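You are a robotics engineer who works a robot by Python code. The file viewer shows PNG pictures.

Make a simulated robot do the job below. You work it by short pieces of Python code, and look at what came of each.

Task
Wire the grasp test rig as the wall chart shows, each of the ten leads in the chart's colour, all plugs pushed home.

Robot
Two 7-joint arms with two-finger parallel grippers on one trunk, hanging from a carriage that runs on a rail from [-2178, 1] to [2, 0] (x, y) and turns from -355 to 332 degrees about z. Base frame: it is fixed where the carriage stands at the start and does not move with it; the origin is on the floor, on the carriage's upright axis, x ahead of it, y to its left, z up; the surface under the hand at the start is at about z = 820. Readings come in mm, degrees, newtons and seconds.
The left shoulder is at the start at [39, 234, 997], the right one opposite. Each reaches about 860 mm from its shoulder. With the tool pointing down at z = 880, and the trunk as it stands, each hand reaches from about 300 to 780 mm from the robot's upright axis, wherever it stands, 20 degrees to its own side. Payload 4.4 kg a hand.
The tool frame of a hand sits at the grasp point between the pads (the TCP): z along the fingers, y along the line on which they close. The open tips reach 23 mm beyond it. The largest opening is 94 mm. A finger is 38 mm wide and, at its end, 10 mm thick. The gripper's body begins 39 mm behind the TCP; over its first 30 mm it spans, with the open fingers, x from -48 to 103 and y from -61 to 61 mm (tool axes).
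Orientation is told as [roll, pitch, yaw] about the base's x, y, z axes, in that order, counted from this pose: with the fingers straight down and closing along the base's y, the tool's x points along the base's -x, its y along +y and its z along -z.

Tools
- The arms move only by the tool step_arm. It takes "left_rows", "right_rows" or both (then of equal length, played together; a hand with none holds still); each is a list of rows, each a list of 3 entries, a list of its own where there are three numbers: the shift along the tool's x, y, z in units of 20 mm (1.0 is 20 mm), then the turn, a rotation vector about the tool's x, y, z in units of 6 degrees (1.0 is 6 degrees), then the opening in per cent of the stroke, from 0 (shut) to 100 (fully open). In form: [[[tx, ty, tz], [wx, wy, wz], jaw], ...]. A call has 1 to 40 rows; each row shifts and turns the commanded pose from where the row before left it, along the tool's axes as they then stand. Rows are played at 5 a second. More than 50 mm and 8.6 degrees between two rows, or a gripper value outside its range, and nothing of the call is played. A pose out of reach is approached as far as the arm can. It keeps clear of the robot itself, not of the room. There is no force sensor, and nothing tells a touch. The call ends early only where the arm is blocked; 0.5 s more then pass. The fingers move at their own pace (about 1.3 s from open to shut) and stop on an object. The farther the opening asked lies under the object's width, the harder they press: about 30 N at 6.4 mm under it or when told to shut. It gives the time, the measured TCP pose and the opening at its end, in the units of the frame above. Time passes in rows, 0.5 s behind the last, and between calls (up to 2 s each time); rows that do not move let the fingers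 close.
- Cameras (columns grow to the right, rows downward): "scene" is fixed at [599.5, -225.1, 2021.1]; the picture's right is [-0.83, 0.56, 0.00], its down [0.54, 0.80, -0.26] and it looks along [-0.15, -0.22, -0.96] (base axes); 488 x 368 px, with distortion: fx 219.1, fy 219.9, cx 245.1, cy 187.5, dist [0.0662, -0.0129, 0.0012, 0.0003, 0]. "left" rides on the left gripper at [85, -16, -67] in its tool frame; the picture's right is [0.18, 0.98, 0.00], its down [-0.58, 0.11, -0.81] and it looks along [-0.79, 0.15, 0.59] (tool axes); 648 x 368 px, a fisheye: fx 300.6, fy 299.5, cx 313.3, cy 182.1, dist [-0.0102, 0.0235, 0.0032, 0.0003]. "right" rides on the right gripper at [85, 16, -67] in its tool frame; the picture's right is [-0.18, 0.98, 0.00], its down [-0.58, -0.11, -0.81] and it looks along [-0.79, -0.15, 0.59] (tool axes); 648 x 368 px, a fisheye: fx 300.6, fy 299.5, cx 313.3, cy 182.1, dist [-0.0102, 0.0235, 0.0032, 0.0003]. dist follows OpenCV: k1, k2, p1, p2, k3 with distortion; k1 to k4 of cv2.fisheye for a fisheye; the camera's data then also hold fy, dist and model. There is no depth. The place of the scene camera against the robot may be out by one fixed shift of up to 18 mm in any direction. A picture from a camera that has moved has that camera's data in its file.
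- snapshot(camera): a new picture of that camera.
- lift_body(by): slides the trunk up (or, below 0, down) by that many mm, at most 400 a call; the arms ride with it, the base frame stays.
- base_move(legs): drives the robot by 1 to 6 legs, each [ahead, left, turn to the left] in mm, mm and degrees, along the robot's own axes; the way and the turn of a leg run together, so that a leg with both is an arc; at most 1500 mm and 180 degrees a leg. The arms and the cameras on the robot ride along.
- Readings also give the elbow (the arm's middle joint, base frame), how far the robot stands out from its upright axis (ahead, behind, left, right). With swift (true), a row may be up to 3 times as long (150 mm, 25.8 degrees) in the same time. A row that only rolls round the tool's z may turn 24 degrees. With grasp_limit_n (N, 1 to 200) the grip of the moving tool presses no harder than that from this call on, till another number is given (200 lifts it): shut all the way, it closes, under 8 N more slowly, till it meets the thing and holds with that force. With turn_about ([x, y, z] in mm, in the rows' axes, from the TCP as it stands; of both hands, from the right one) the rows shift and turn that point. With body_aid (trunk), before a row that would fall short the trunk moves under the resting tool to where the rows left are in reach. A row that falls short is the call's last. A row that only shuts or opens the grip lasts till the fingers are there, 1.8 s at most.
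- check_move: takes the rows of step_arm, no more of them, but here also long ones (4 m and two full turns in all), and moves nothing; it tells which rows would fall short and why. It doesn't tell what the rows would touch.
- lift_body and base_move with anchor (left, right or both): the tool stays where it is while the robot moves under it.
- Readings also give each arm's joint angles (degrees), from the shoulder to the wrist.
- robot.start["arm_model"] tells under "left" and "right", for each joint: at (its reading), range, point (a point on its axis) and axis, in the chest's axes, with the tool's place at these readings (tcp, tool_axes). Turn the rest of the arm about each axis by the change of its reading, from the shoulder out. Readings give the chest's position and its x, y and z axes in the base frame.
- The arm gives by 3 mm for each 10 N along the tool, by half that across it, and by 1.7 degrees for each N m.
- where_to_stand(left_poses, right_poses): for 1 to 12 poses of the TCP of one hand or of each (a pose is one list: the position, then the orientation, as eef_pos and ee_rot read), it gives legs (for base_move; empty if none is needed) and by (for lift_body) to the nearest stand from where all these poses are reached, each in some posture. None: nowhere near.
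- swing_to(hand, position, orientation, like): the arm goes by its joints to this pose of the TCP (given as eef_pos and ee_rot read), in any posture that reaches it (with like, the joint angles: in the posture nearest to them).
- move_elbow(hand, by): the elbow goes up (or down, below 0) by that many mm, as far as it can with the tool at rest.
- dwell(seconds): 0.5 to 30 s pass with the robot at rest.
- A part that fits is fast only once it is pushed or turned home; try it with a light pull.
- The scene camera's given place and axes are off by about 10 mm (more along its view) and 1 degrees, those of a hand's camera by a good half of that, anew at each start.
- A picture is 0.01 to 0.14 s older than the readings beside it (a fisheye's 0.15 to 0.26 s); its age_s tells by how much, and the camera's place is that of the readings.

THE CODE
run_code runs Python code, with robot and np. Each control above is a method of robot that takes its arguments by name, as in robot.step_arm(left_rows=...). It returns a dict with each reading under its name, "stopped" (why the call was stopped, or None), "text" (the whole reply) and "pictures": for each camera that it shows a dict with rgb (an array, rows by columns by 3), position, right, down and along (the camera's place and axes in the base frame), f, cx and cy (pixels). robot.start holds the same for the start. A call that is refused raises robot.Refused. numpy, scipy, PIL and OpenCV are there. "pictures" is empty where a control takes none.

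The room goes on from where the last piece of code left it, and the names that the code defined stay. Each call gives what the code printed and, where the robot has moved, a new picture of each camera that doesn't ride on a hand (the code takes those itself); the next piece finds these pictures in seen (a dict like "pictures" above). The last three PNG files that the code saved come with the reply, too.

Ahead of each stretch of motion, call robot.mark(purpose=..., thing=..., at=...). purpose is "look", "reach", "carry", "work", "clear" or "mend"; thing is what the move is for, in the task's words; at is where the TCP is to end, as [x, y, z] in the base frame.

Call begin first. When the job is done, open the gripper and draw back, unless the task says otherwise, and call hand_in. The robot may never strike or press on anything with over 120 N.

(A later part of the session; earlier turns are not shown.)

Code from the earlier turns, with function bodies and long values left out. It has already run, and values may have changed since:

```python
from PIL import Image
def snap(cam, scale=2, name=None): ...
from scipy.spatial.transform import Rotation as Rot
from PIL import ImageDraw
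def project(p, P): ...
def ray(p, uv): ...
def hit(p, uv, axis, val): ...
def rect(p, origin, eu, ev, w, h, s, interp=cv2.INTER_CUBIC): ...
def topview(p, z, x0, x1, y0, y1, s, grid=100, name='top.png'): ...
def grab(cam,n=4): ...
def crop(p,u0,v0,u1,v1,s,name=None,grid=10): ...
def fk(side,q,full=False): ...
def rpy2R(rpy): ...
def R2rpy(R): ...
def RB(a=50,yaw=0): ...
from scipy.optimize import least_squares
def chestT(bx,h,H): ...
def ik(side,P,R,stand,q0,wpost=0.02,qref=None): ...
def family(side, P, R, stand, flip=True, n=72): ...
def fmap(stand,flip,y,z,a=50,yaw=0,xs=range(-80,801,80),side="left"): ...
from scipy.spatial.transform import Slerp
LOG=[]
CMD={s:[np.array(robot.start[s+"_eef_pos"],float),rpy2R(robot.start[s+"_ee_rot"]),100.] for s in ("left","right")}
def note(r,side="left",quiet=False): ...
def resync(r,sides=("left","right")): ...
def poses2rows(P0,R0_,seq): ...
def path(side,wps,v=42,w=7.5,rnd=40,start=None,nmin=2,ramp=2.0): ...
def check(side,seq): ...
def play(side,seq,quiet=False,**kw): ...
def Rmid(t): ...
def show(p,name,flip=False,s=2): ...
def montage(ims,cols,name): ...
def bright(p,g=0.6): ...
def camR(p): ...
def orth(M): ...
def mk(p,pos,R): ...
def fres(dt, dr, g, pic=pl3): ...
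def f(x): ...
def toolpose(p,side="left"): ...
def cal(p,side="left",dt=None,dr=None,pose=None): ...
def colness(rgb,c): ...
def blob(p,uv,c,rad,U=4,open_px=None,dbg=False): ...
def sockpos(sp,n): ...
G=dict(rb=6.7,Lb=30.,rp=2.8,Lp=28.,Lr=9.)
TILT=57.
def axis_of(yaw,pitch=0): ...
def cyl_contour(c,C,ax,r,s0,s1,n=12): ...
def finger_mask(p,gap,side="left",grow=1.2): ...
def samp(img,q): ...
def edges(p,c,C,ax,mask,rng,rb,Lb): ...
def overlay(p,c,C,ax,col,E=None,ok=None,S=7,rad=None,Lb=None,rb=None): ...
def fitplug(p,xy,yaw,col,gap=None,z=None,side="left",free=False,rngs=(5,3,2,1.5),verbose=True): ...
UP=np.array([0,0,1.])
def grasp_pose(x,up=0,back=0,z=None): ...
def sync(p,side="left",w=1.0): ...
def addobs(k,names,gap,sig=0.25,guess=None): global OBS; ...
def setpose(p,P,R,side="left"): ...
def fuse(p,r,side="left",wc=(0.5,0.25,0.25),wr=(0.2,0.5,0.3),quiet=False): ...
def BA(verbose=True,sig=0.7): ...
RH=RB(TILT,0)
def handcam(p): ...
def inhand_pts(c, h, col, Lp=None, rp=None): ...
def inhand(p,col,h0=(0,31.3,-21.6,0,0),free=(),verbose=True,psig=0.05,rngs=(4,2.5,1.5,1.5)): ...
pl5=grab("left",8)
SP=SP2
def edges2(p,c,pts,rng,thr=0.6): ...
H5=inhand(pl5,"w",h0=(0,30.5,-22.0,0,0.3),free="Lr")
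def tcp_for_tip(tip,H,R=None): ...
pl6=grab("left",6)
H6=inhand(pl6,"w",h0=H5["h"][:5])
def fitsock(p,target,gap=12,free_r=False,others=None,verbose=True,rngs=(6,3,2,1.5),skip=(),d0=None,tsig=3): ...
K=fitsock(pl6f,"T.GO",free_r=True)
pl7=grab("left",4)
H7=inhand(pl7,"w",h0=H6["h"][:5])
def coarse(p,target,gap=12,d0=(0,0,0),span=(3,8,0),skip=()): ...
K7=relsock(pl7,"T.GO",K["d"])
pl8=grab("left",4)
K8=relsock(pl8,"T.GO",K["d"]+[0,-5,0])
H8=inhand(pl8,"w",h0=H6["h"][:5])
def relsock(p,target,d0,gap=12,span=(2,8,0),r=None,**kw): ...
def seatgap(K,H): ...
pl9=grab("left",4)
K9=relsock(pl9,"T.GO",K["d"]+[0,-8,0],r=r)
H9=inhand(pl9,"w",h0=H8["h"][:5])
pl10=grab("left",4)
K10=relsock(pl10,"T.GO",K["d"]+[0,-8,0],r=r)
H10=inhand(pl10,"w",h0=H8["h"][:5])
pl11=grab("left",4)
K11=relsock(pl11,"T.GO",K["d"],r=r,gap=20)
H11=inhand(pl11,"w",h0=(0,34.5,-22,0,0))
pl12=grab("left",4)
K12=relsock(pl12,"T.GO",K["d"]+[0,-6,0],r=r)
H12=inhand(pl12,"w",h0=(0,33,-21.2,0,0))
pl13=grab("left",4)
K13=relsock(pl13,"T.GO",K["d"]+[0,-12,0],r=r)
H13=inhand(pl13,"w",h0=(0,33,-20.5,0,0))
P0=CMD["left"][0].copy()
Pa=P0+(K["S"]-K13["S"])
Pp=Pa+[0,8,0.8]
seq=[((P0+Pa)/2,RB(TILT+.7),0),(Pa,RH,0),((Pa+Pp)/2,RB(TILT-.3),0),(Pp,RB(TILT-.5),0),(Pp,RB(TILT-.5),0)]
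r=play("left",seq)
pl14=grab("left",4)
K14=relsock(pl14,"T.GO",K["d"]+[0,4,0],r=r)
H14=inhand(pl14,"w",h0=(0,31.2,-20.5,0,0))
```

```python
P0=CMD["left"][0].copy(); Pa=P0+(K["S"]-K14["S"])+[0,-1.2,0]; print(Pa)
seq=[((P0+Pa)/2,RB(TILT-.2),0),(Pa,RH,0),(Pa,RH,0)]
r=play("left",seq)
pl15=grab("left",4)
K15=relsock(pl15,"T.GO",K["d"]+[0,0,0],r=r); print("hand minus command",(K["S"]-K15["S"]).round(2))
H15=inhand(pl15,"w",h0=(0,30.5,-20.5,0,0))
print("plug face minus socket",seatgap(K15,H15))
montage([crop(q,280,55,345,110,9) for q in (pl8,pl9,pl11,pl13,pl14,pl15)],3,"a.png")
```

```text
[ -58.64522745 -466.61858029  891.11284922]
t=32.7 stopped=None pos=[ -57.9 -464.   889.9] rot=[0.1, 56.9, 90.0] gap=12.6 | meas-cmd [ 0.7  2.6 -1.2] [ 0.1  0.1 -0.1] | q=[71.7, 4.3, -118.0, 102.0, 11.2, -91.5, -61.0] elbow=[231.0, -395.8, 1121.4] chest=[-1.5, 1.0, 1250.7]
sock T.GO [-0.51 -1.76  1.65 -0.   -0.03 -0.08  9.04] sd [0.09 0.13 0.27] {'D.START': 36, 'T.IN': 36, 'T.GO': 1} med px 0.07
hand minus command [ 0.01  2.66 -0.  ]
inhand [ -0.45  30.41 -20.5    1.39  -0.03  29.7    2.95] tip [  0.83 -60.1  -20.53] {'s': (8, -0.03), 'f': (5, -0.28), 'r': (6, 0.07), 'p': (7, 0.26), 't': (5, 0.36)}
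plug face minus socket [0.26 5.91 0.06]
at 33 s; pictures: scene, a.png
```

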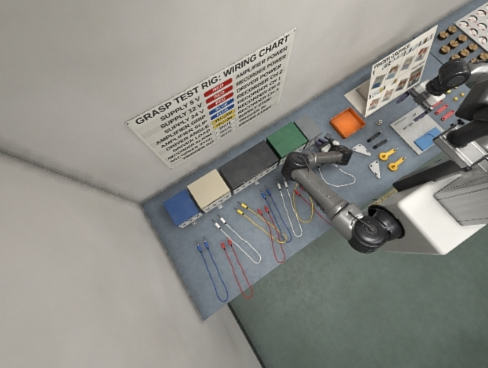

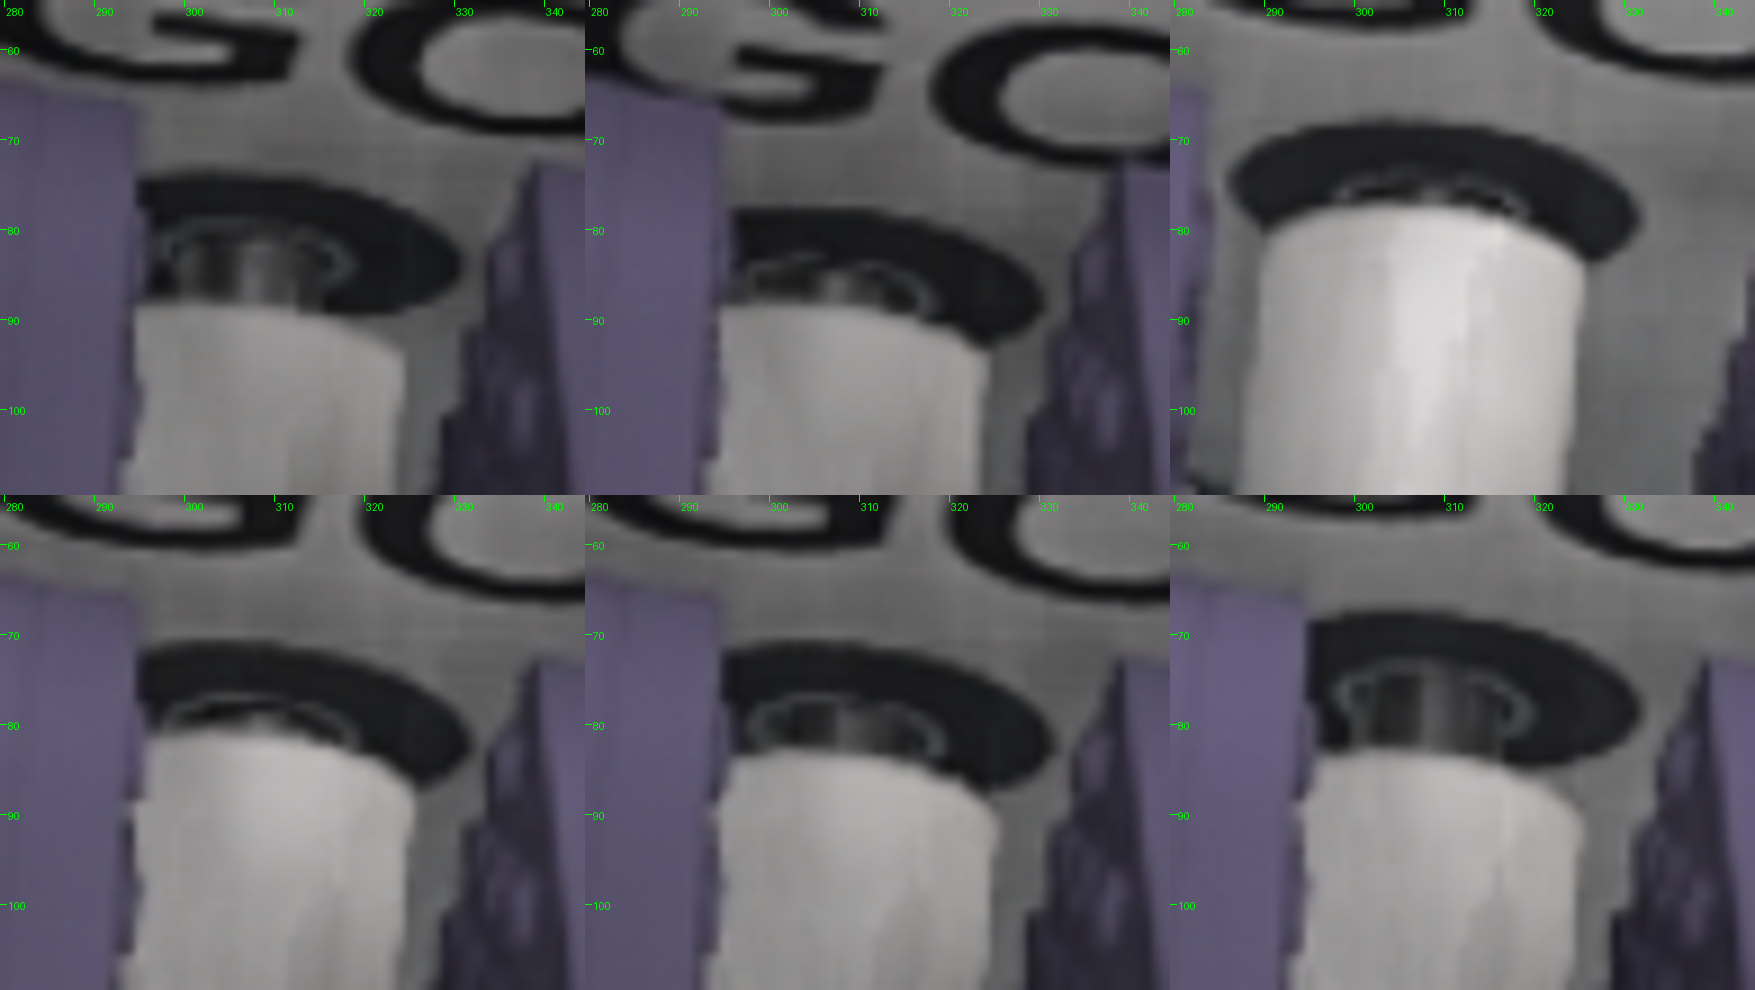

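```python
for L in LOG[3:]:
    C=orth(np.array(L["ca"]).T); T,RT=fk("left",L["q"]); C0=orth(np.array(LOG[4]["ca"]).T)
    tr=np.degrees(Rot.from_matrix(C@C0.T).as_rotvec())
    arm=C0@T+[-1.4,1,1251.5]; 
    print(L["t"],"chest",L["chest"],"rot",tr.round(2),"| arm-only minus cmd",(arm-L["cP"]).round(1),np.degrees(Rot.from_matrix(C0@RT@L["cR"].T).as_rotvec()).round(2),"| read-cmd",(L["P"]-L["cP"]).round(1))
print(pl14["age_s"],pl15["age_s"])
```

```text
20.6 chest [-0.9, 0.8, 1250.8] rot [ 0.01 -0.   -0.  ] | arm-only minus cmd [0.3 1.  0.1] [ 0.34 -0.06  0.14] | read-cmd [0.8 0.  0.7]
22.3 chest [-1.1, 0.7, 1252.7] rot [0. 0. 0.] | arm-only minus cmd [-0.1  1.4  0.8] [-0.08  0.3  -0.08] | read-cmd [-1.   1.1  0.3]
23.5 chest [-0.0, 1.1, 1252.0] rot [ 0.06 -0.01  0.  ] | arm-only minus cmd [0.8 2.7 0.9] [ 0.05  0.34 -0.22] | read-cmd [1.1 3.2 0.3]
25.1 chest [-1.2, 2.7, 1250.4] rot [ 0.15 -0.02  0.  ] | arm-only minus cmd [-0.1  7.8  1.1] [ 1.1  -0.32 -0.13] | read-cmd [ 0.4 10.7 -0.9]
25.9 chest [-2.6, 1.4, 1250.7] rot [ 0.12 -0.02  0.01] | arm-only minus cmd [0.4 6.9 2.7] [ 0.79 -0.3  -0.08] | read-cmd [0.5 8.7 1.3]
26.6 chest [-0.6, 2.9, 1250.5] rot [ 0.17 -0.03  0.  ] | arm-only minus cmd [0.2 9.7 2.9] [ 0.87 -0.35 -0.09] | read-cmd [ 0.5 12.9  1.5]
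28.4 chest [-2.5, -0.0, 1251.0] rot [ 0.01 -0.   -0.  ] | arm-only minus cmd [0.5 0.1 0.6] [ 0.06 -0.14 -0.11] | read-cmd [-0.  -1.7 -0.9]
30.1 chest [0.1, 3.6, 1250.5] rot [ 0.15 -0.03  0.01] | arm-only minus cmd [0.1 9.5 1.9] [ 0.94 -0.27 -0.07] | read-cmd [-0.2 11.6  0.6]
30.9 chest [0.2, 4.1, 1250.5] rot [ 0.18 -0.04  0.01] | arm-only minus cmd [-0.6 11.3  1.9] [ 1.    0.04 -0.11] | read-cmd [ 1.4 14.9 -0.1]
32.0 chest [-0.9, -0.8, 1250.2] rot [-0.06  0.01 -0.  ] | arm-only minus cmd [ 1.  -3.5  0.1] [-0.4   0.08 -0.03] | read-cmd [ 1.  -6.2 -0.7]
32.7 chest [-1.5, 1.0, 1250.7] rot [ 0.05 -0.    0.  ] | arm-only minus cmd [0.4 3.  0. ] [ 0.08  0.03 -0.04] | read-cmd [ 0.7  2.6 -1.2]
0.19 0.187
at 33 s; pictures: none, as the robot has not moved
```

```python
P0=CMD["left"][0].copy(); B=np.array([P0[0],-479.2,891.1])
def settle(seq,n=3):
    P,R,j=seq[-1]; return seq+[(P,R,j)]*n
robot.mark(purpose="work",thing="white lead plug home in TRIGGER GO",at=[float(B[0]),-467.,891.])
seq=[((P0+B)/2,RB(TILT+.5),0),(B,RB(TILT+1),0)]+[(B+[dx,0,dz],RB(TILT+1+dp),0) for dx,dz,dp in [(0,1.3,0),(0.8,0,0.3),(0,-1.3,0),(-0.8,-2.4,-.2),(0,-3.4,0),(0,-1.2,0)]]
r=play("left",settle(seq))
def force(r):
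    C=orth(np.array(r["chest axes"]).T); C0=orth(np.array(LOG[4]["ca"]).T); return np.degrees(Rot.from_matrix(C@C0.T).as_rotvec()).round(3)
print("trunk",force(r))
pl16=grab("left",4)
K16=relsock(pl16,"T.GO",K["d"]+[0,-10,0],r=r); print("hand minus command",(K["S"]-K16["S"]).round(2))
H16=inhand(pl16,"w",h0=(0,30.5,-20.5,0,0))
print("plug face minus socket",seatgap(K16,H16))
montage([crop(q,280,55,345,110,9) for q in (pl13,pl15,pl16)],3,"a.png")
```

```text
t=35.0 stopped=None pos=[ -59.  -468.8  890.5] rot=[-0.2, 57.2, 89.8] gap=12.5 | meas-cmd [-0.4 10.4  0.6] [ 0.8 -0.1 -0. ] | q=[72.3, 4.0, -118.6, 100.6, 11.5, -90.3, -60.7] elbow=[228.1, -394.8, 1123.6] chest=[-1.4, 1.5, 1252.5]
trunk [ 0.132 -0.018  0.   ]
sock T.GO [-0.29 -8.59  1.65 -0.03 -0.02 -0.    9.03] sd [0.1  0.12 0.27] {'D.START': 36, 'T.IN': 36, 'T.GO': 0} med px 0.08
hand minus command [-0.2  9.5  0. ]
inhand [  0.17  30.19 -20.49  -1.08   0.03  29.7    3.35] tip [ -0.83 -59.89 -20.47] {'s': (8, 0.17), 'f': (6, -0.78), 'r': (6, -0.38), 'p': (5, -0.32)}
plug face minus socket [-0.25  0.27 -0.97]
at 35 s; pictures: scene, a.png
```

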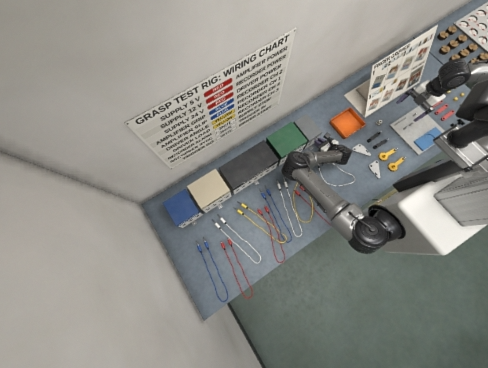

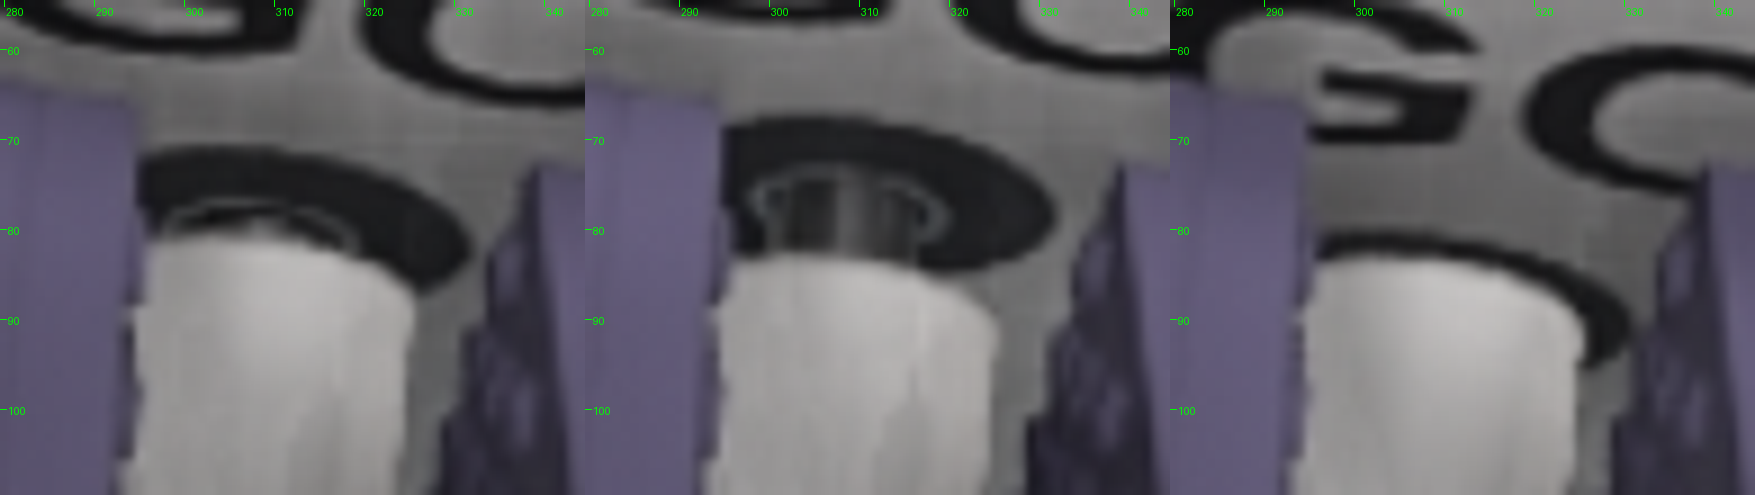

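```python
def inhand(p,col,h0=(0,31.3,-21.6,0,0),verbose=True,usig=1.5,rngs=(4,2.5,1.5,1.5),pin=True,psig=0.05,ysig=0.5):
    c=handcam(p); Lp0=G["Lr"] if col=="r" else G["Lp"]; rp0=G["rr"] if col=="r" else G["rp"]
    x0=np.r_[h0,Lp0,rp0]; x=x0.copy(); x0[0]=0; x0[3]=0
    sig=np.array([1,4,usig,ysig,psig,.01,.05])
    for rng in rngs:
        pts=inhand_pts(c,x[:5],col,x[5],x[6])[0]; E,n,ok=edges2(p,c,pts,rng); kind=np.array([a[3] for a in pts])
        if not pin: ok&=(kind!="p")&(kind!="t")
        w=np.where((kind=="p")|(kind=="t"),1.2,.3)
        def f(y):
            q=project(c,[a[0] for a in inhand_pts(c,y[:5],col,y[5],y[6])[0]])
            return np.r_[(((q-E)*n).sum(1)/w)[ok],(y-x0)/sig]
        s=least_squares(f,x,loss="soft_l1",f_scale=1.0); x=s.x
    pts,F,ax,tip=inhand_pts(c,x[:5],col,x[5],x[6])
    res=((project(c,[a[0] for a in pts])-E)*n).sum(1)
    if verbose: print("inhand",x[:5].round(2),"tip",tip.round(2),{k:(int((ok&(kind==k)).sum()),round(float(np.median(res[ok&(kind==k)])),2)) for k in "sfrpt" if (ok&(kind==k)).any()})
    I=Image.fromarray(p["rgb"]).crop((250,0,380,200)).resize((520,800),Image.BICUBIC); D=ImageDraw.Draw(I,"RGBA")
    for q,e,o in zip((project(c,[a[0] for a in pts])-[250,0]+.5)*4,(E-[250,0]+.5)*4,ok):
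        D.ellipse([q[0]-1,q[1]-1,q[0]+1,q[1]+1],fill=(0,255,0))
        if o: D.point([e[0],e[1]],fill=(255,0,255))
    return dict(h=x,F=F,ax=ax,tip=tip,I=I)
for nm,p,Kx,Hx,i in (("5",pl5,None,H5,0),("6",pl6,None,H6,0),("7",pl7,K7,H7,5),("8",pl8,K8,H8,6),("9",pl9,K9,H9,7),("10",pl10,K10,H10,8),("11",pl11,K11,H11,9),("12",pl12,K12,H12,10),("13",pl13,K13,H13,11),("14",pl14,K14,H14,12),("15",pl15,K15,H15,13),("16",pl16,K16,H16,14)):
    print(nm,end=" "); Hh=inhand(p,"w",h0=(0,Hx["h"][1],Hx["h"][2],0,0),pin=False,usig=3)
    if Kx is not None: print("     face-socket",(LOG[i]["cP"]+Kx.get("R",LOG[i]["R"])@RH.T@Hh["F"]-Kx["S"]).round(2))
```

```text
5 inhand [  0.23  30.66 -21.82  -0.26   0.  ] tip [ -0.01 -60.36 -21.82] {'s': (8, 0.02), 'f': (6, -0.02), 'r': (6, 0.03)}
6 inhand [  0.1   30.85 -22.41  -0.03   0.  ] tip [  0.07 -60.55 -22.41] {'s': (8, 0.05), 'f': (5, -0.05), 'r': (6, 0.03)}
7 inhand [  0.17  30.59 -21.81   0.01   0.  ] tip [  0.18 -60.29 -21.81] {'s': (6, 0.08), 'f': (6, -0.06), 'r': (6, -0.02)}
     face-socket [ 0.09 19.83 -0.44]
8 inhand [  0.48  28.47 -19.77  -0.09   0.  ] tip [  0.39 -58.17 -19.76] {'s': (8, 0.03), 'f': (5, 0.11), 'r': (6, -0.02)}
     face-socket [0.28 6.22 0.88]
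9 inhand [  0.35  28.52 -20.23  -0.05   0.  ] tip [  0.31 -58.22 -20.23] {'s': (8, 0.16), 'f': (6, -0.07), 'r': (6, 0.0)}
     face-socket [0.28 3.79 0.64]
10 inhand [  0.36  28.54 -20.41   0.03   0.  ] tip [  0.38 -58.24 -20.4 ] {'s': (8, 0.09), 'f': (6, -0.11), 'r': (6, -0.07)}
     face-socket [0.31 3.56 0.16]
11 inhand [  0.3   32.65 -19.51  -0.01   0.  ] tip [  0.29 -62.35 -19.51] {'s': (8, 0.0), 'f': (6, -0.01), 'r': (6, -0.07)}
     face-socket [0.42 3.55 1.25]
12 inhand [  0.67  32.77 -18.62  -0.38   0.  ] tip [  0.3  -62.47 -18.62] {'s': (8, -0.01), 'f': (6, -0.03), 'r': (6, -0.03)}
     face-socket [0.37 3.69 1.4 ]
13 inhand [  0.22  30.68 -18.08   0.5    0.  ] tip [  0.68 -60.38 -18.08] {'s': (7, 0.09), 'f': (5, -0.14), 'r': (6, -0.03)}
     face-socket [0.31 3.61 1.4 ]
14 inhand [  0.05  30.34 -19.77   0.02  -0.  ] tip [  0.07 -60.04 -19.77] {'s': (8, 0.04), 'f': (5, 0.01), 'r': (6, 0.0)}
     face-socket [0.21 4.46 0.88]
15 inhand [ -0.01  30.36 -19.93   0.14  -0.  ] tip [  0.12 -60.06 -19.93] {'s': (8, -0.06), 'f': (5, 0.01), 'r': (6, 0.01)}
     face-socket [0.19 5.96 0.64]
16 inhand [  0.17  29.81 -18.6    0.24  -0.  ] tip [  0.39 -59.51 -18.6 ] {'s': (8, 0.05), 'f': (5, 0.01), 'r': (6, -0.01)}
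     face-socket [0.28 0.66 0.91]
at 35 s; pictures: none, as the robot has not moved
```

```python
G["Lb"]=30.13; G["Lp"]=29.9; ZP=827.3; GF,GU=17.6,21.6; SP=SP.copy(); SP[5]=870.3; SP[3]=-500.4; SP[4]=0.
OPEN=28
def leave(Pa,up=30,back=14):
    """rows: ease off to where the hand really stands, open; returns rows and the next waypoint"""
    P0,R0_=CMD["left"][:2]; Rm=Slerp([0,1],Rot.from_matrix([R0_,RH]))([.5])[0].as_matrix()
    seq=[((P0+Pa)/2,Rm,0),(Pa,RH,0),(Pa,RH,OPEN)]
    return seq,(Pa+[0,back,up],RH,OPEN)
Pa=CMD["left"][0]+(K["S"]-K16["S"])+[0,0.5,0]
s1,w1=leave(Pa)
Pg,Rg=grasp_pose((-11,-381,-18),55)
robot.mark(purpose="clear",thing="white lead plug in TRIGGER GO",at=[float(v) for v in Pa])
r=play("left",s1,quiet=True)
seq=path("left",[w1,(Pg,Rg,OPEN)],v=28,rnd=25); print(len(seq),check("left",seq))
robot.mark(purpose="reach",thing="white lead, second plug",at=[float(v) for v in Pg-UP*55])
r=play("left",settle(seq,2))
pl=grab("left"); pr=grab("right"); plf=fuse(pl,r)
show(pl,"left.png"); I=crop(pr,190,40,480,190,5).rotate(180); I.save("right.png")
xx,I=fitplug(plf,(-11,-381),-18,"w",r["left_finger_gap"],rngs=(8,5,3,2,1.5)); I.resize((500,500)).save("a.png")
```

```text
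7 every row is in reach
t=38.1 stopped=None pos=[  -4.1 -363.3  903.4] rot=[0.1, 56.9, 71.7] gap=26.8 | meas-cmd [ 1.5  1.  -0.5] [ 0.1  0.  -0.4] | q=[75.2, 11.7, -129.9, 125.8, -1.7, -92.9, -60.1] elbow=[280.0, -398.7, 1136.4] chest=[-0.6, -0.2, 1251.3]
cam-cmd [0.5 0.1 0.3] [ 0.08 -0.04 -0.28] read-cmd [ 1.5  1.  -0.5] [ 0.11  0.02 -0.38]
plug w [  -7.51 -385.4   -26.05    6.92   28.93] n [23, 6, 6] med res px 0.12
at 38 s; pictures: scene, left.png, right.png, a.png
```

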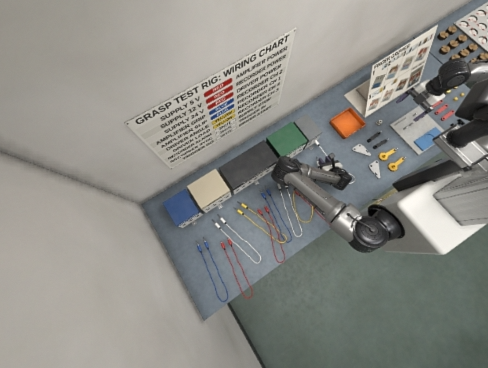

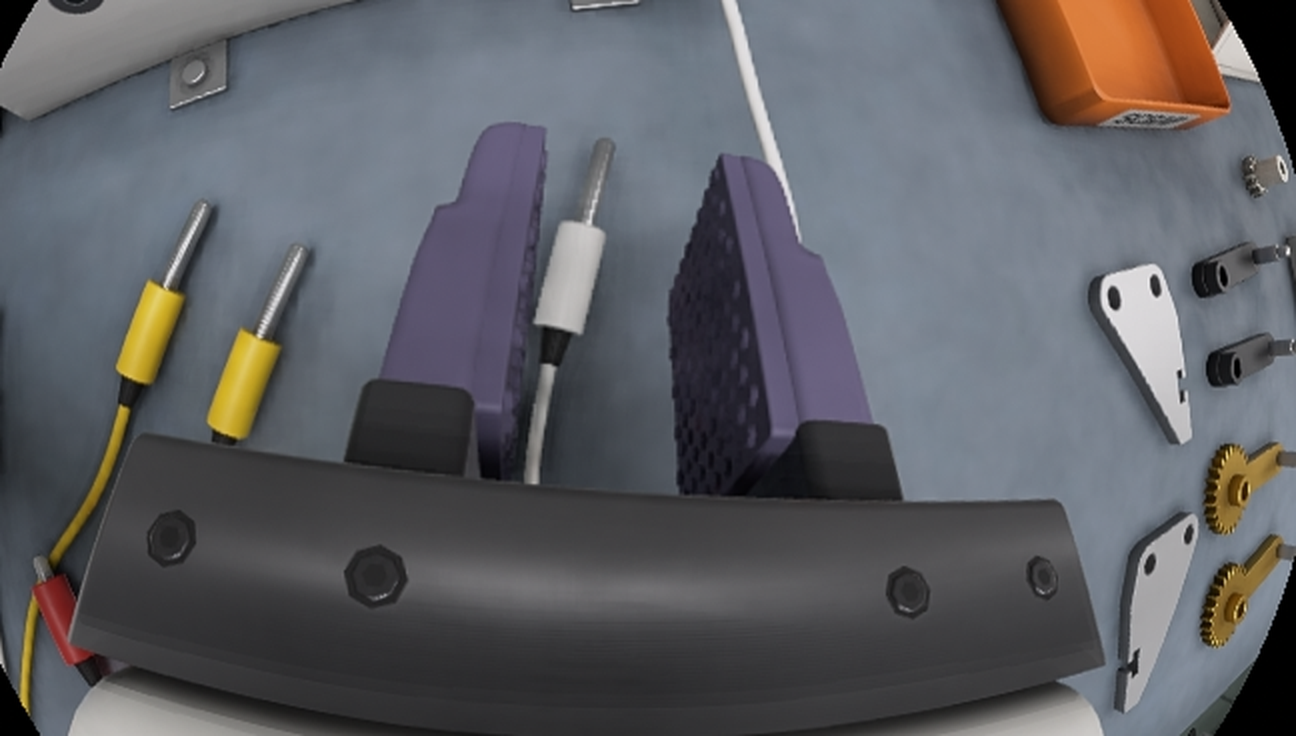

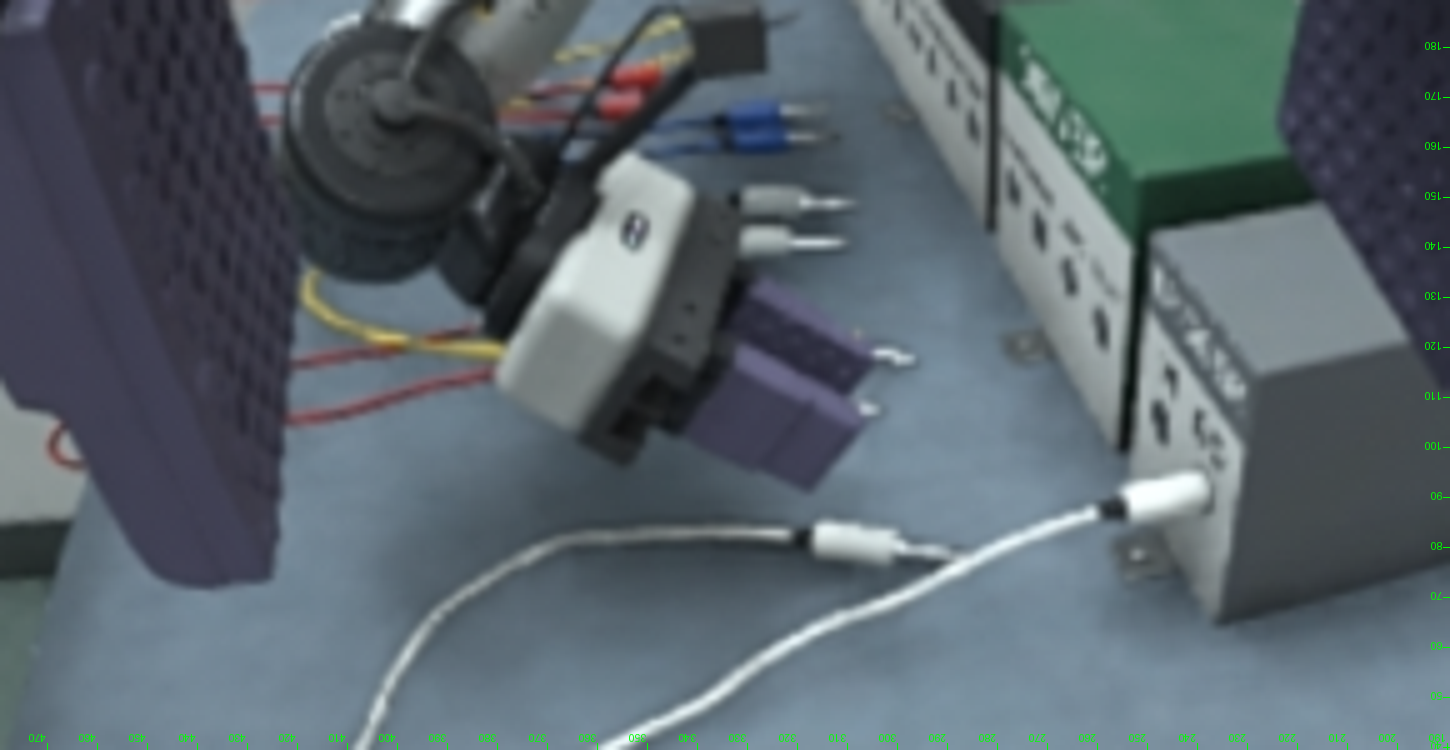

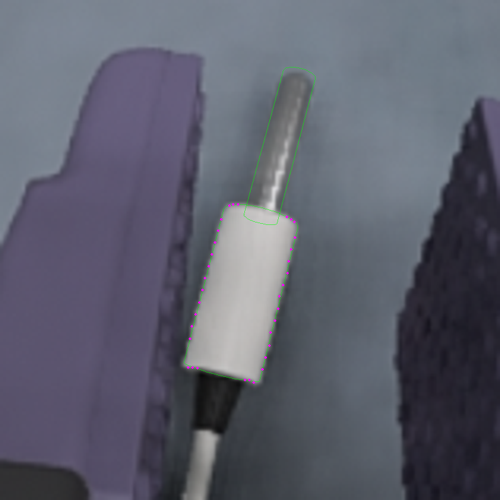

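```python
def grasp(xx,col,thing,via=None,z=None,opening=None):
    o=OPEN if opening is None else opening
    Pg,Rg=grasp_pose(xx,z=z); P0=CMD["left"][0]
    wps=(via or [(Pg+UP*min(22,max(5,(P0[2]-Pg[2])*.45)),Rg,o)])+[(Pg,Rg,o)]
    seq=path("left",wps,v=22,ramp=1.5,rnd=15); seq+=[(Pg,Rg,0)]
    t=check("left",seq)
    if "every row" not in t: print(t); return None
    robot.mark(purpose="reach",thing=thing,at=[float(v) for v in Pg])
    r=play("left",settle(seq,1))
    p=grab("left",4); pf=fuse(p,r)
    H=inhand(p,col,h0=(0,32.2,-21.6,0,0))
    return r,pf,H
r,pf,H=grasp(xx,"w","white lead, second plug"); H["I"].save("a.png")
```

```text
t=40.3 stopped=None pos=[   0.6 -369.5  850.3] rot=[-0.2, 56.8, 64.1] gap=12.8 | meas-cmd [0.4 0.1 1.4] [ 0.1 -0.2  0.3] | q=[65.9, 18.4, -127.4, 118.7, -13.6, -80.0, -69.1] elbow=[327.5, -365.8, 1084.3] chest=[-0.6, -0.2, 1251.2]
cam-cmd [ 0.7 -0.2  0.5] [ 0.08 -0.05  0.45] read-cmd [0.4 0.1 1.4] [ 0.13 -0.19  0.31]
inhand [ -0.    31.89 -21.99  -0.03  -0.  ] tip [ -0.03 -61.79 -21.99] {'s': (8, -0.04), 'f': (6, -0.03), 'r': (6, -0.08), 'p': (24, 0.14), 't': (5, 0.34)}
at 40 s; pictures: scene, a.png
```

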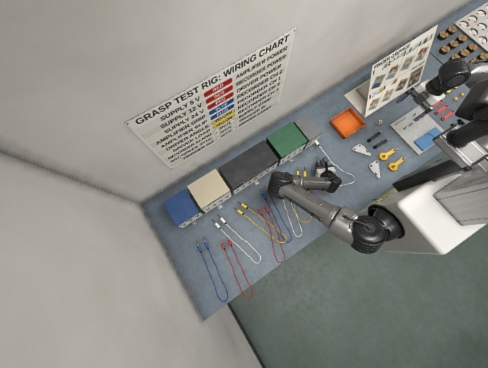

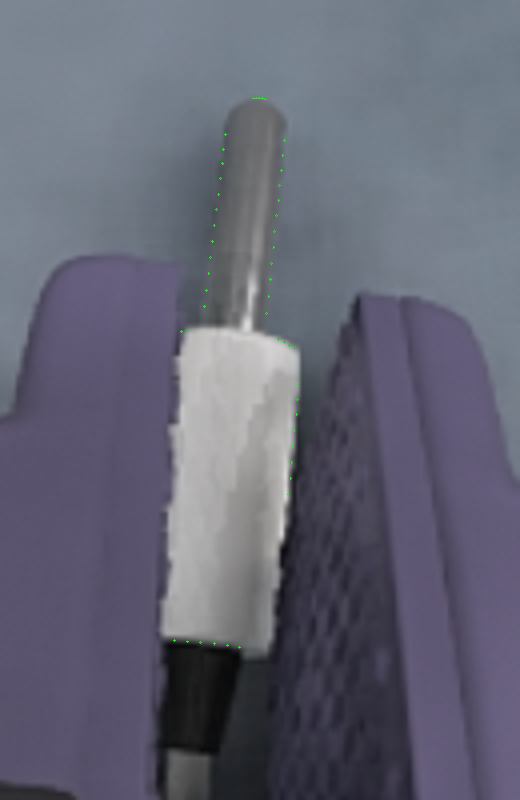

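```python
G["Lp"]=29.75
def carry(target,H,col,thing,via=None,stand=6.,v=34,rnd=35,skip=(),lift=12):
    S=sockpos(SP,target); Pt=tcp_for_tip(S+[0,stand,0],H); P0,R0_=CMD["left"][:2]
    Rm=Slerp([0,1],Rot.from_matrix([R0_,RH]))([.25])[0].as_matrix()
    if via is None: via=[(np.array([P0[0],P0[1],Pt[2]+lift]),Rm,0),(Pt+[0,22,lift*.3],RH,0)]
    seq=path("left",via+[(Pt,RH,0)],v=v,rnd=rnd)
    t=check("left",seq)
    if "every row" not in t: print(t); return None
    robot.mark(purpose="carry",thing=thing,at=[float(v) for v in Pt])
    r=play("left",settle(seq,2))
    return measure(r,target,H,col,skip)
def measure(r,target,H,col,skip=()):
    p=grab("left",6); pf=fuse(p,r)
    H2=inhand(p,col,h0=H["h"][:5])
    d=coarse(pf,target,12,(0,0,0),(4.5,4,0),skip)
    K=fitsock(pf,target,d0=d,rngs=(3,2,1.5),skip=skip)
    P,R=toolpose(pf); tip=P+R@RH.T@H2["tip"]; print("socket-tip",(K["S"]-tip).round(2),"S",K["S"].round(2))
    I=Image.new("RGB",(1750,385+800)); I.paste(K["I"],(0,0)); I.paste(H2["I"],(0,385)); I.paste(Image.fromarray(p["rgb"]).resize((1230,698),Image.LANCZOS),(520,385)); I.save("a.png")
    return r,pf,H2,K
r,pf,H2,K=carry("D.START",H,"w","white lead plug to DRIVER START")
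```

```text
t=42.2 stopped=None pos=[  46.  -432.   891.9] rot=[-0.4, 57.4, 89.4] gap=12.8 | meas-cmd [-0.7  0.6 -0.4] [-0.4 -0.2 -0.3] | q=[66.0, 22.3, -115.6, 117.9, -1.4, -94.4, -66.6] elbow=[349.2, -362.7, 1091.6] chest=[-0.6, -0.3, 1251.2]
cam-cmd [-0.2 -0.8  0.9] [-0.3  -0.11 -0.35] read-cmd [-0.7  0.6 -0.4] [-0.4  -0.21 -0.26]
inhand [ -0.02  31.94 -22.17  -0.14  -0.  ] tip [ -0.16 -61.69 -22.17] {'s': (8, -0.02), 'f': (6, 0.05), 'r': (6, -0.01), 'p': (9, -0.41), 't': (1, -0.5)}
sock D.START [ 0.26  0.48  0.87  0.02  0.12 -0.01  9.06] sd [0.04 0.04 0.05] {'D.POWER': 35, 'D.ANGLE': 24, 'D.LOAD': 24, 'D.START': 31, 'T.IN': 36, 'T.GO': 13} med px 0.08
socket-tip [ 0.84 -5.48  0.64] S [  46.89 -499.92  871.17]
at 42 s; pictures: scene, a.png
```

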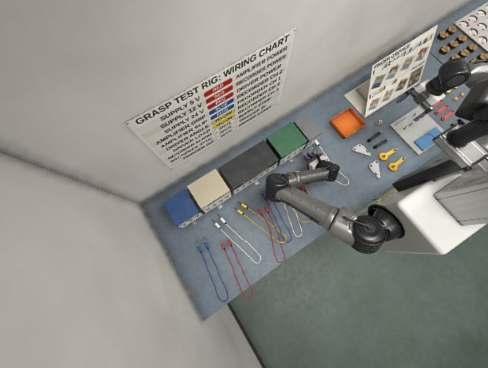

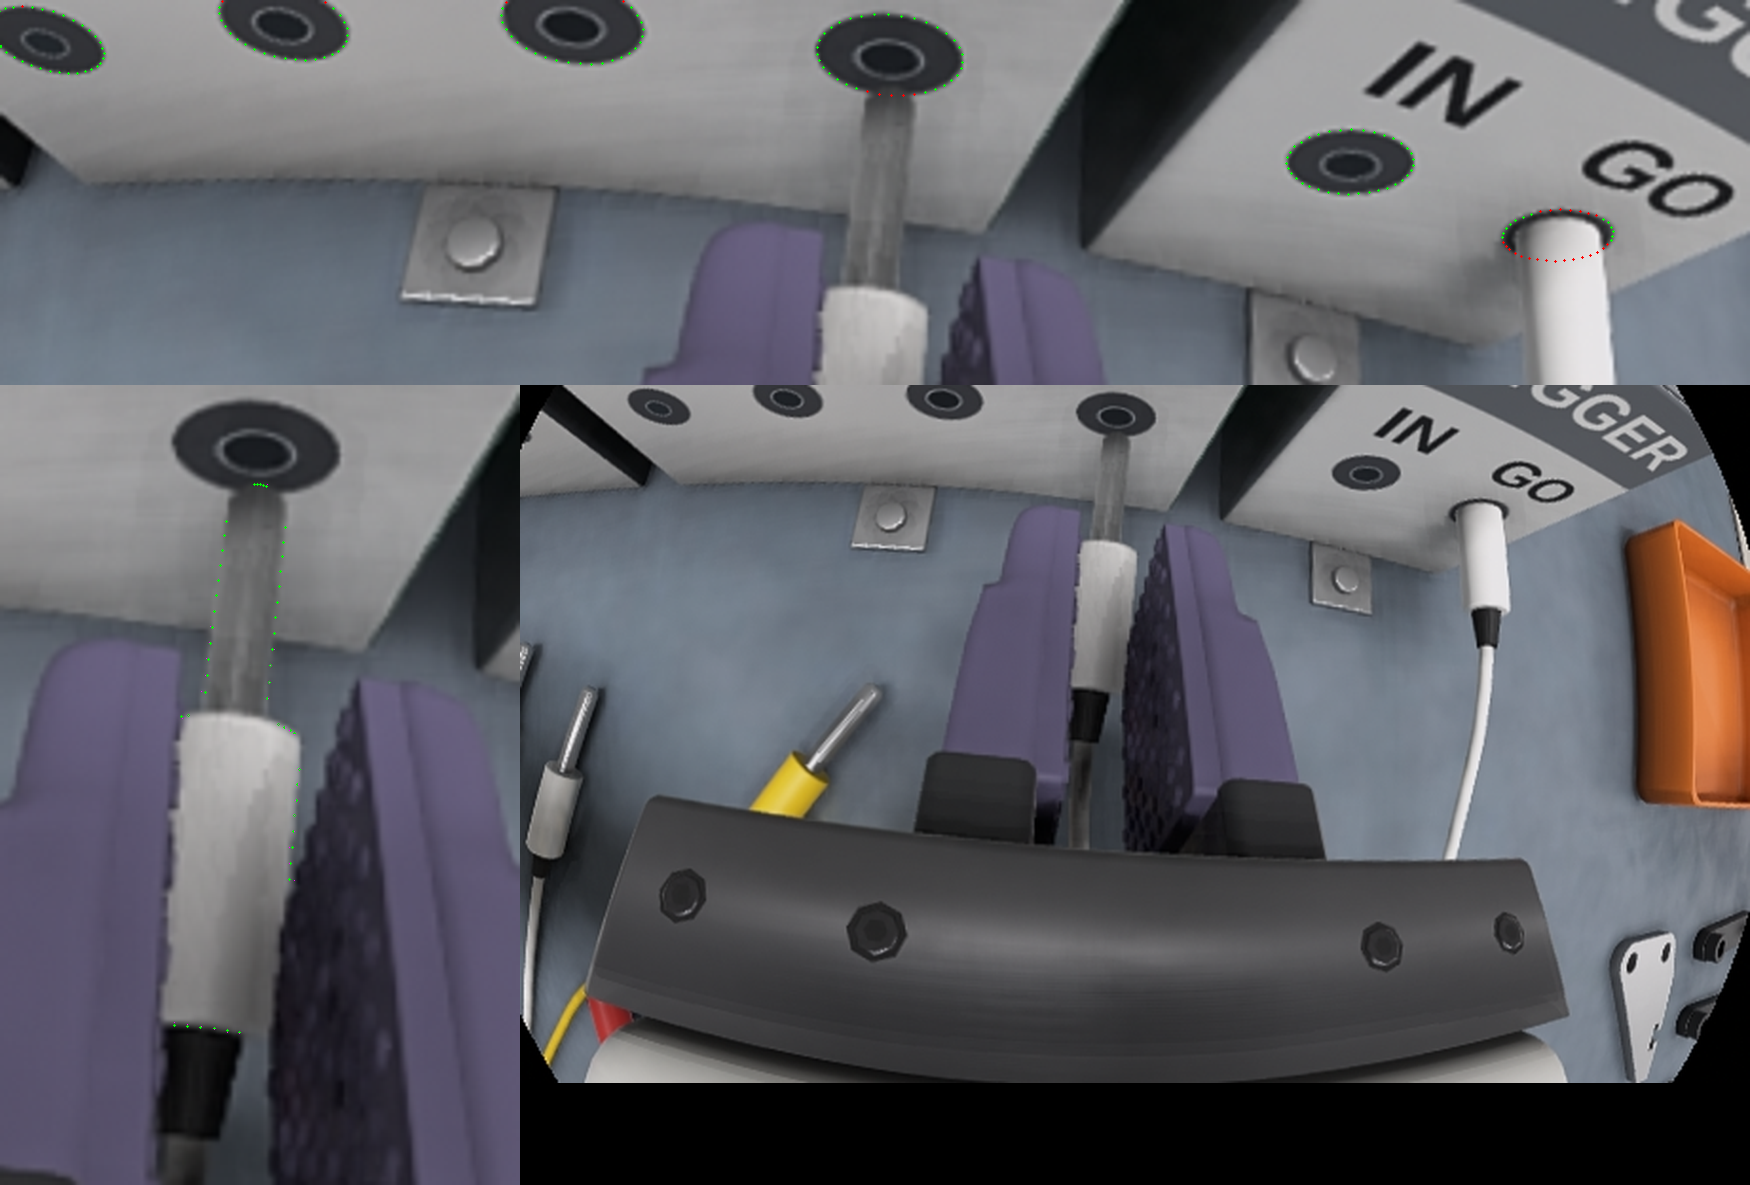

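```python
USED=["T.GO"]
def insert(target,H,K,col,thing,over=10.,dz=0.,wig=False):
    S=K["S"]+[0,0,dz]; Lp=G["Lr"] if col=="r" else G["Lp"]; P0=CMD["left"][0]
    at=lambda d: tcp_for_tip(S+[0,-d,0],H)
    d0=at(0)[1]-P0[1]; seq=[(at(min(-2.5,d0+2.5)),RH,0),(at(1.0),RH,0)]
    end=Lp+over; n=int(np.ceil((end-1)/7.5))
    for d in np.linspace(1,end,n+1)[1:]:
        lag=np.interp(d,[1,6,Lp+3.5,end],[0,3.5,3.5,over]); seq.append((at(d),RB(TILT+lag*0.09),0))
    if wig: seq+=[(at(end)+o,RB(TILT+over*.09),0) for o in ([0.6,0,1.2],[0,0,-1.2],[-0.6,0,0],[0,0,0])]
    robot.mark(purpose="work",thing=thing,at=[float(v) for v in at(Lp)])
    r=play("left",settle(seq,3))
    return seated(r,target,H,K,col,over)
def seated(r,target,H,K,col,over=10):
    p=grab("left",4); d=K["S"]-sockpos(SP,target)
    lag=np.array(r["left_eef_pos"])-CMD["left"][0]
    K2=relsock(p,target,d+[0,-lag[1],0],span=(2.25,4,0),r=r,skip=USED); lag=K["S"]-K2["S"]
    H2=inhand(p,col,h0=H["h"][:5],pin=False)
    print("trunk",force(r),"hand minus command",lag.round(2),"FACE minus socket",seatgap(K2,H2))
    montage([crop(p,250,40,380,180,6),Image.fromarray(p["rgb"]).resize((972,552),Image.LANCZOS)],2,"a.png")
    return r,lag,seatgap(K2,H2),H2
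r,lag,gap,H3=insert("D.START",H2,K,"w","white lead plug into DRIVER START")
```

```text
t=44.5 stopped=None pos=[  46.5 -468.1  891.3] rot=[0.0, 56.7, 90.1] gap=12.8 | meas-cmd [-0.5  9.9 -2. ] [1.2 0.  0.1] | q=[68.5, 22.5, -114.4, 113.2, 2.0, -88.3, -67.4] elbow=[346.5, -369.8, 1106.9] chest=[-1.2, 2.4, 1250.1]
sock D.START [ 0.42 -9.54  1.62 -0.05  0.01  0.1   9.04] sd [0.05 0.03 0.07] {'D.POWER': 36, 'D.ANGLE': 36, 'D.LOAD': 36, 'D.START': 0, 'T.IN': 36} med px 0.09
inhand [  0.16  31.46 -20.68  -0.1   -0.  ] tip [  0.07 -61.21 -20.68] {'s': (8, 0.05), 'f': (5, -0.07), 'r': (6, 0.01)}
trunk [ 0.143 -0.009  0.006] hand minus command [-0.16 10.03 -0.75] FACE minus socket [0.12 0.63 0.55]
at 45 s; pictures: scene, a.png
```

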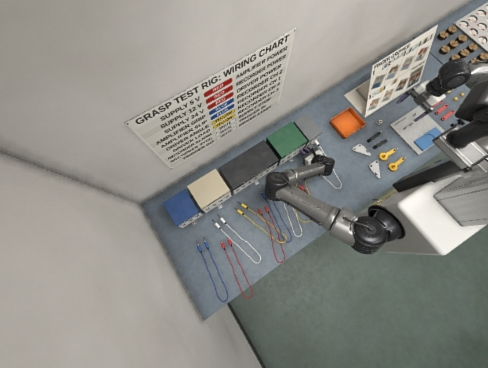

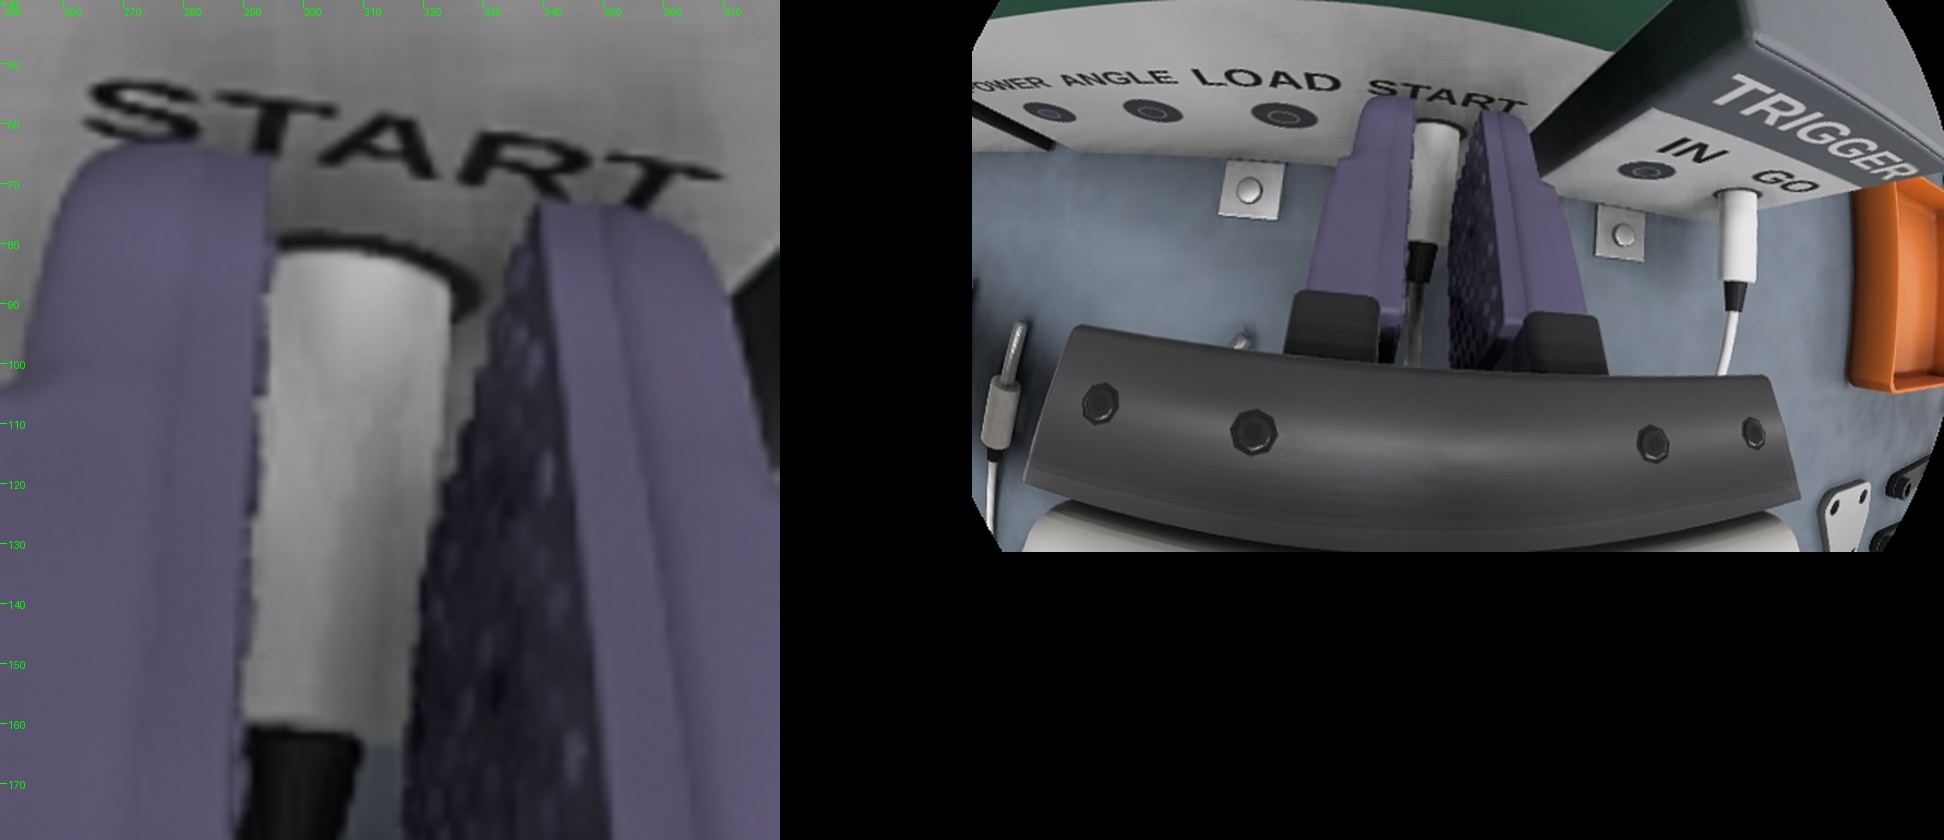

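```python
USED.append("D.START"); DONE={"T.GO":0.66,"D.START":0.63}
def release(lag,thing):
    Pa=CMD["left"][0]+lag+[0,0.5,0]; s1,w1=leave(Pa)
    robot.mark(purpose="clear",thing=thing,at=[float(v) for v in Pa])
    play("left",s1,quiet=True); return w1
def goto_plug(w1,guess,col,thing,up=55,via=None,v=38,fit=True,opening=None):
    o=OPEN if opening is None else opening
    Pg,Rg=grasp_pose(guess,up)
    seq=path("left",([w1] if w1 else [])+(via or [])+[(Pg,Rg,o)],v=([24] if w1 else [])+[v]*(len(via or [])+1),rnd=25); t=check("left",seq)
    if "every row" not in t: print(t); return None
    robot.mark(purpose="reach",thing=thing,at=[float(v) for v in Pg-UP*up])
    r=play("left",settle(seq,2))
    pl=grab("left"); pr=grab("right"); plf=fuse(pl,r)
    show(pl,"left.png"); crop(pr,190,40,480,230,5,grid=0).rotate(180).save("right.png")
    xx=None
    if fit:
        xx,I=fitplug(plf,guess[:2],guess[2],col,r["left_finger_gap"],rngs=(8,5,3,2,1.5)); I.resize((450,450)).save("a.png")
    return r,plf,xx,pr
G["Lbf"]=29.0
_fp=fitplug
def fitplug(*a,**k):
    L=G["Lb"]; G["Lb"]=G["Lbf"]
    try: return _fp(*a,**k)
    finally: G["Lb"]=L
w1=release(lag,"white lead plug in DRIVER START")
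r,plf,xx,pr=goto_plug(w1,(127,-399.5,-35.3),"y","yellow lead, first plug",up=60)
```

```text
t=47.9 stopped=None pos=[ 136.3 -385.3  908. ] rot=[0.6, 56.9, 55.4] gap=26.6 | meas-cmd [-0.9 -0.2 -0.9] [0.3 0.2 0.2] | q=[71.9, 50.1, -125.4, 131.7, -21.5, -53.4, -81.3] elbow=[500.4, -287.1, 1153.1] chest=[0.2, -1.3, 1252.0]
cam-cmd [ 0.3 -0.5 -0.7] [0.31 0.22 0.19] read-cmd [-0.9 -0.2 -0.9] [0.27 0.21 0.2 ]
plug y [ 127.01 -400.39  -35.88    6.89   29.26] n [24, 6, 6] med res px 0.14
at 48 s; pictures: scene, left.png, right.png, a.png
```

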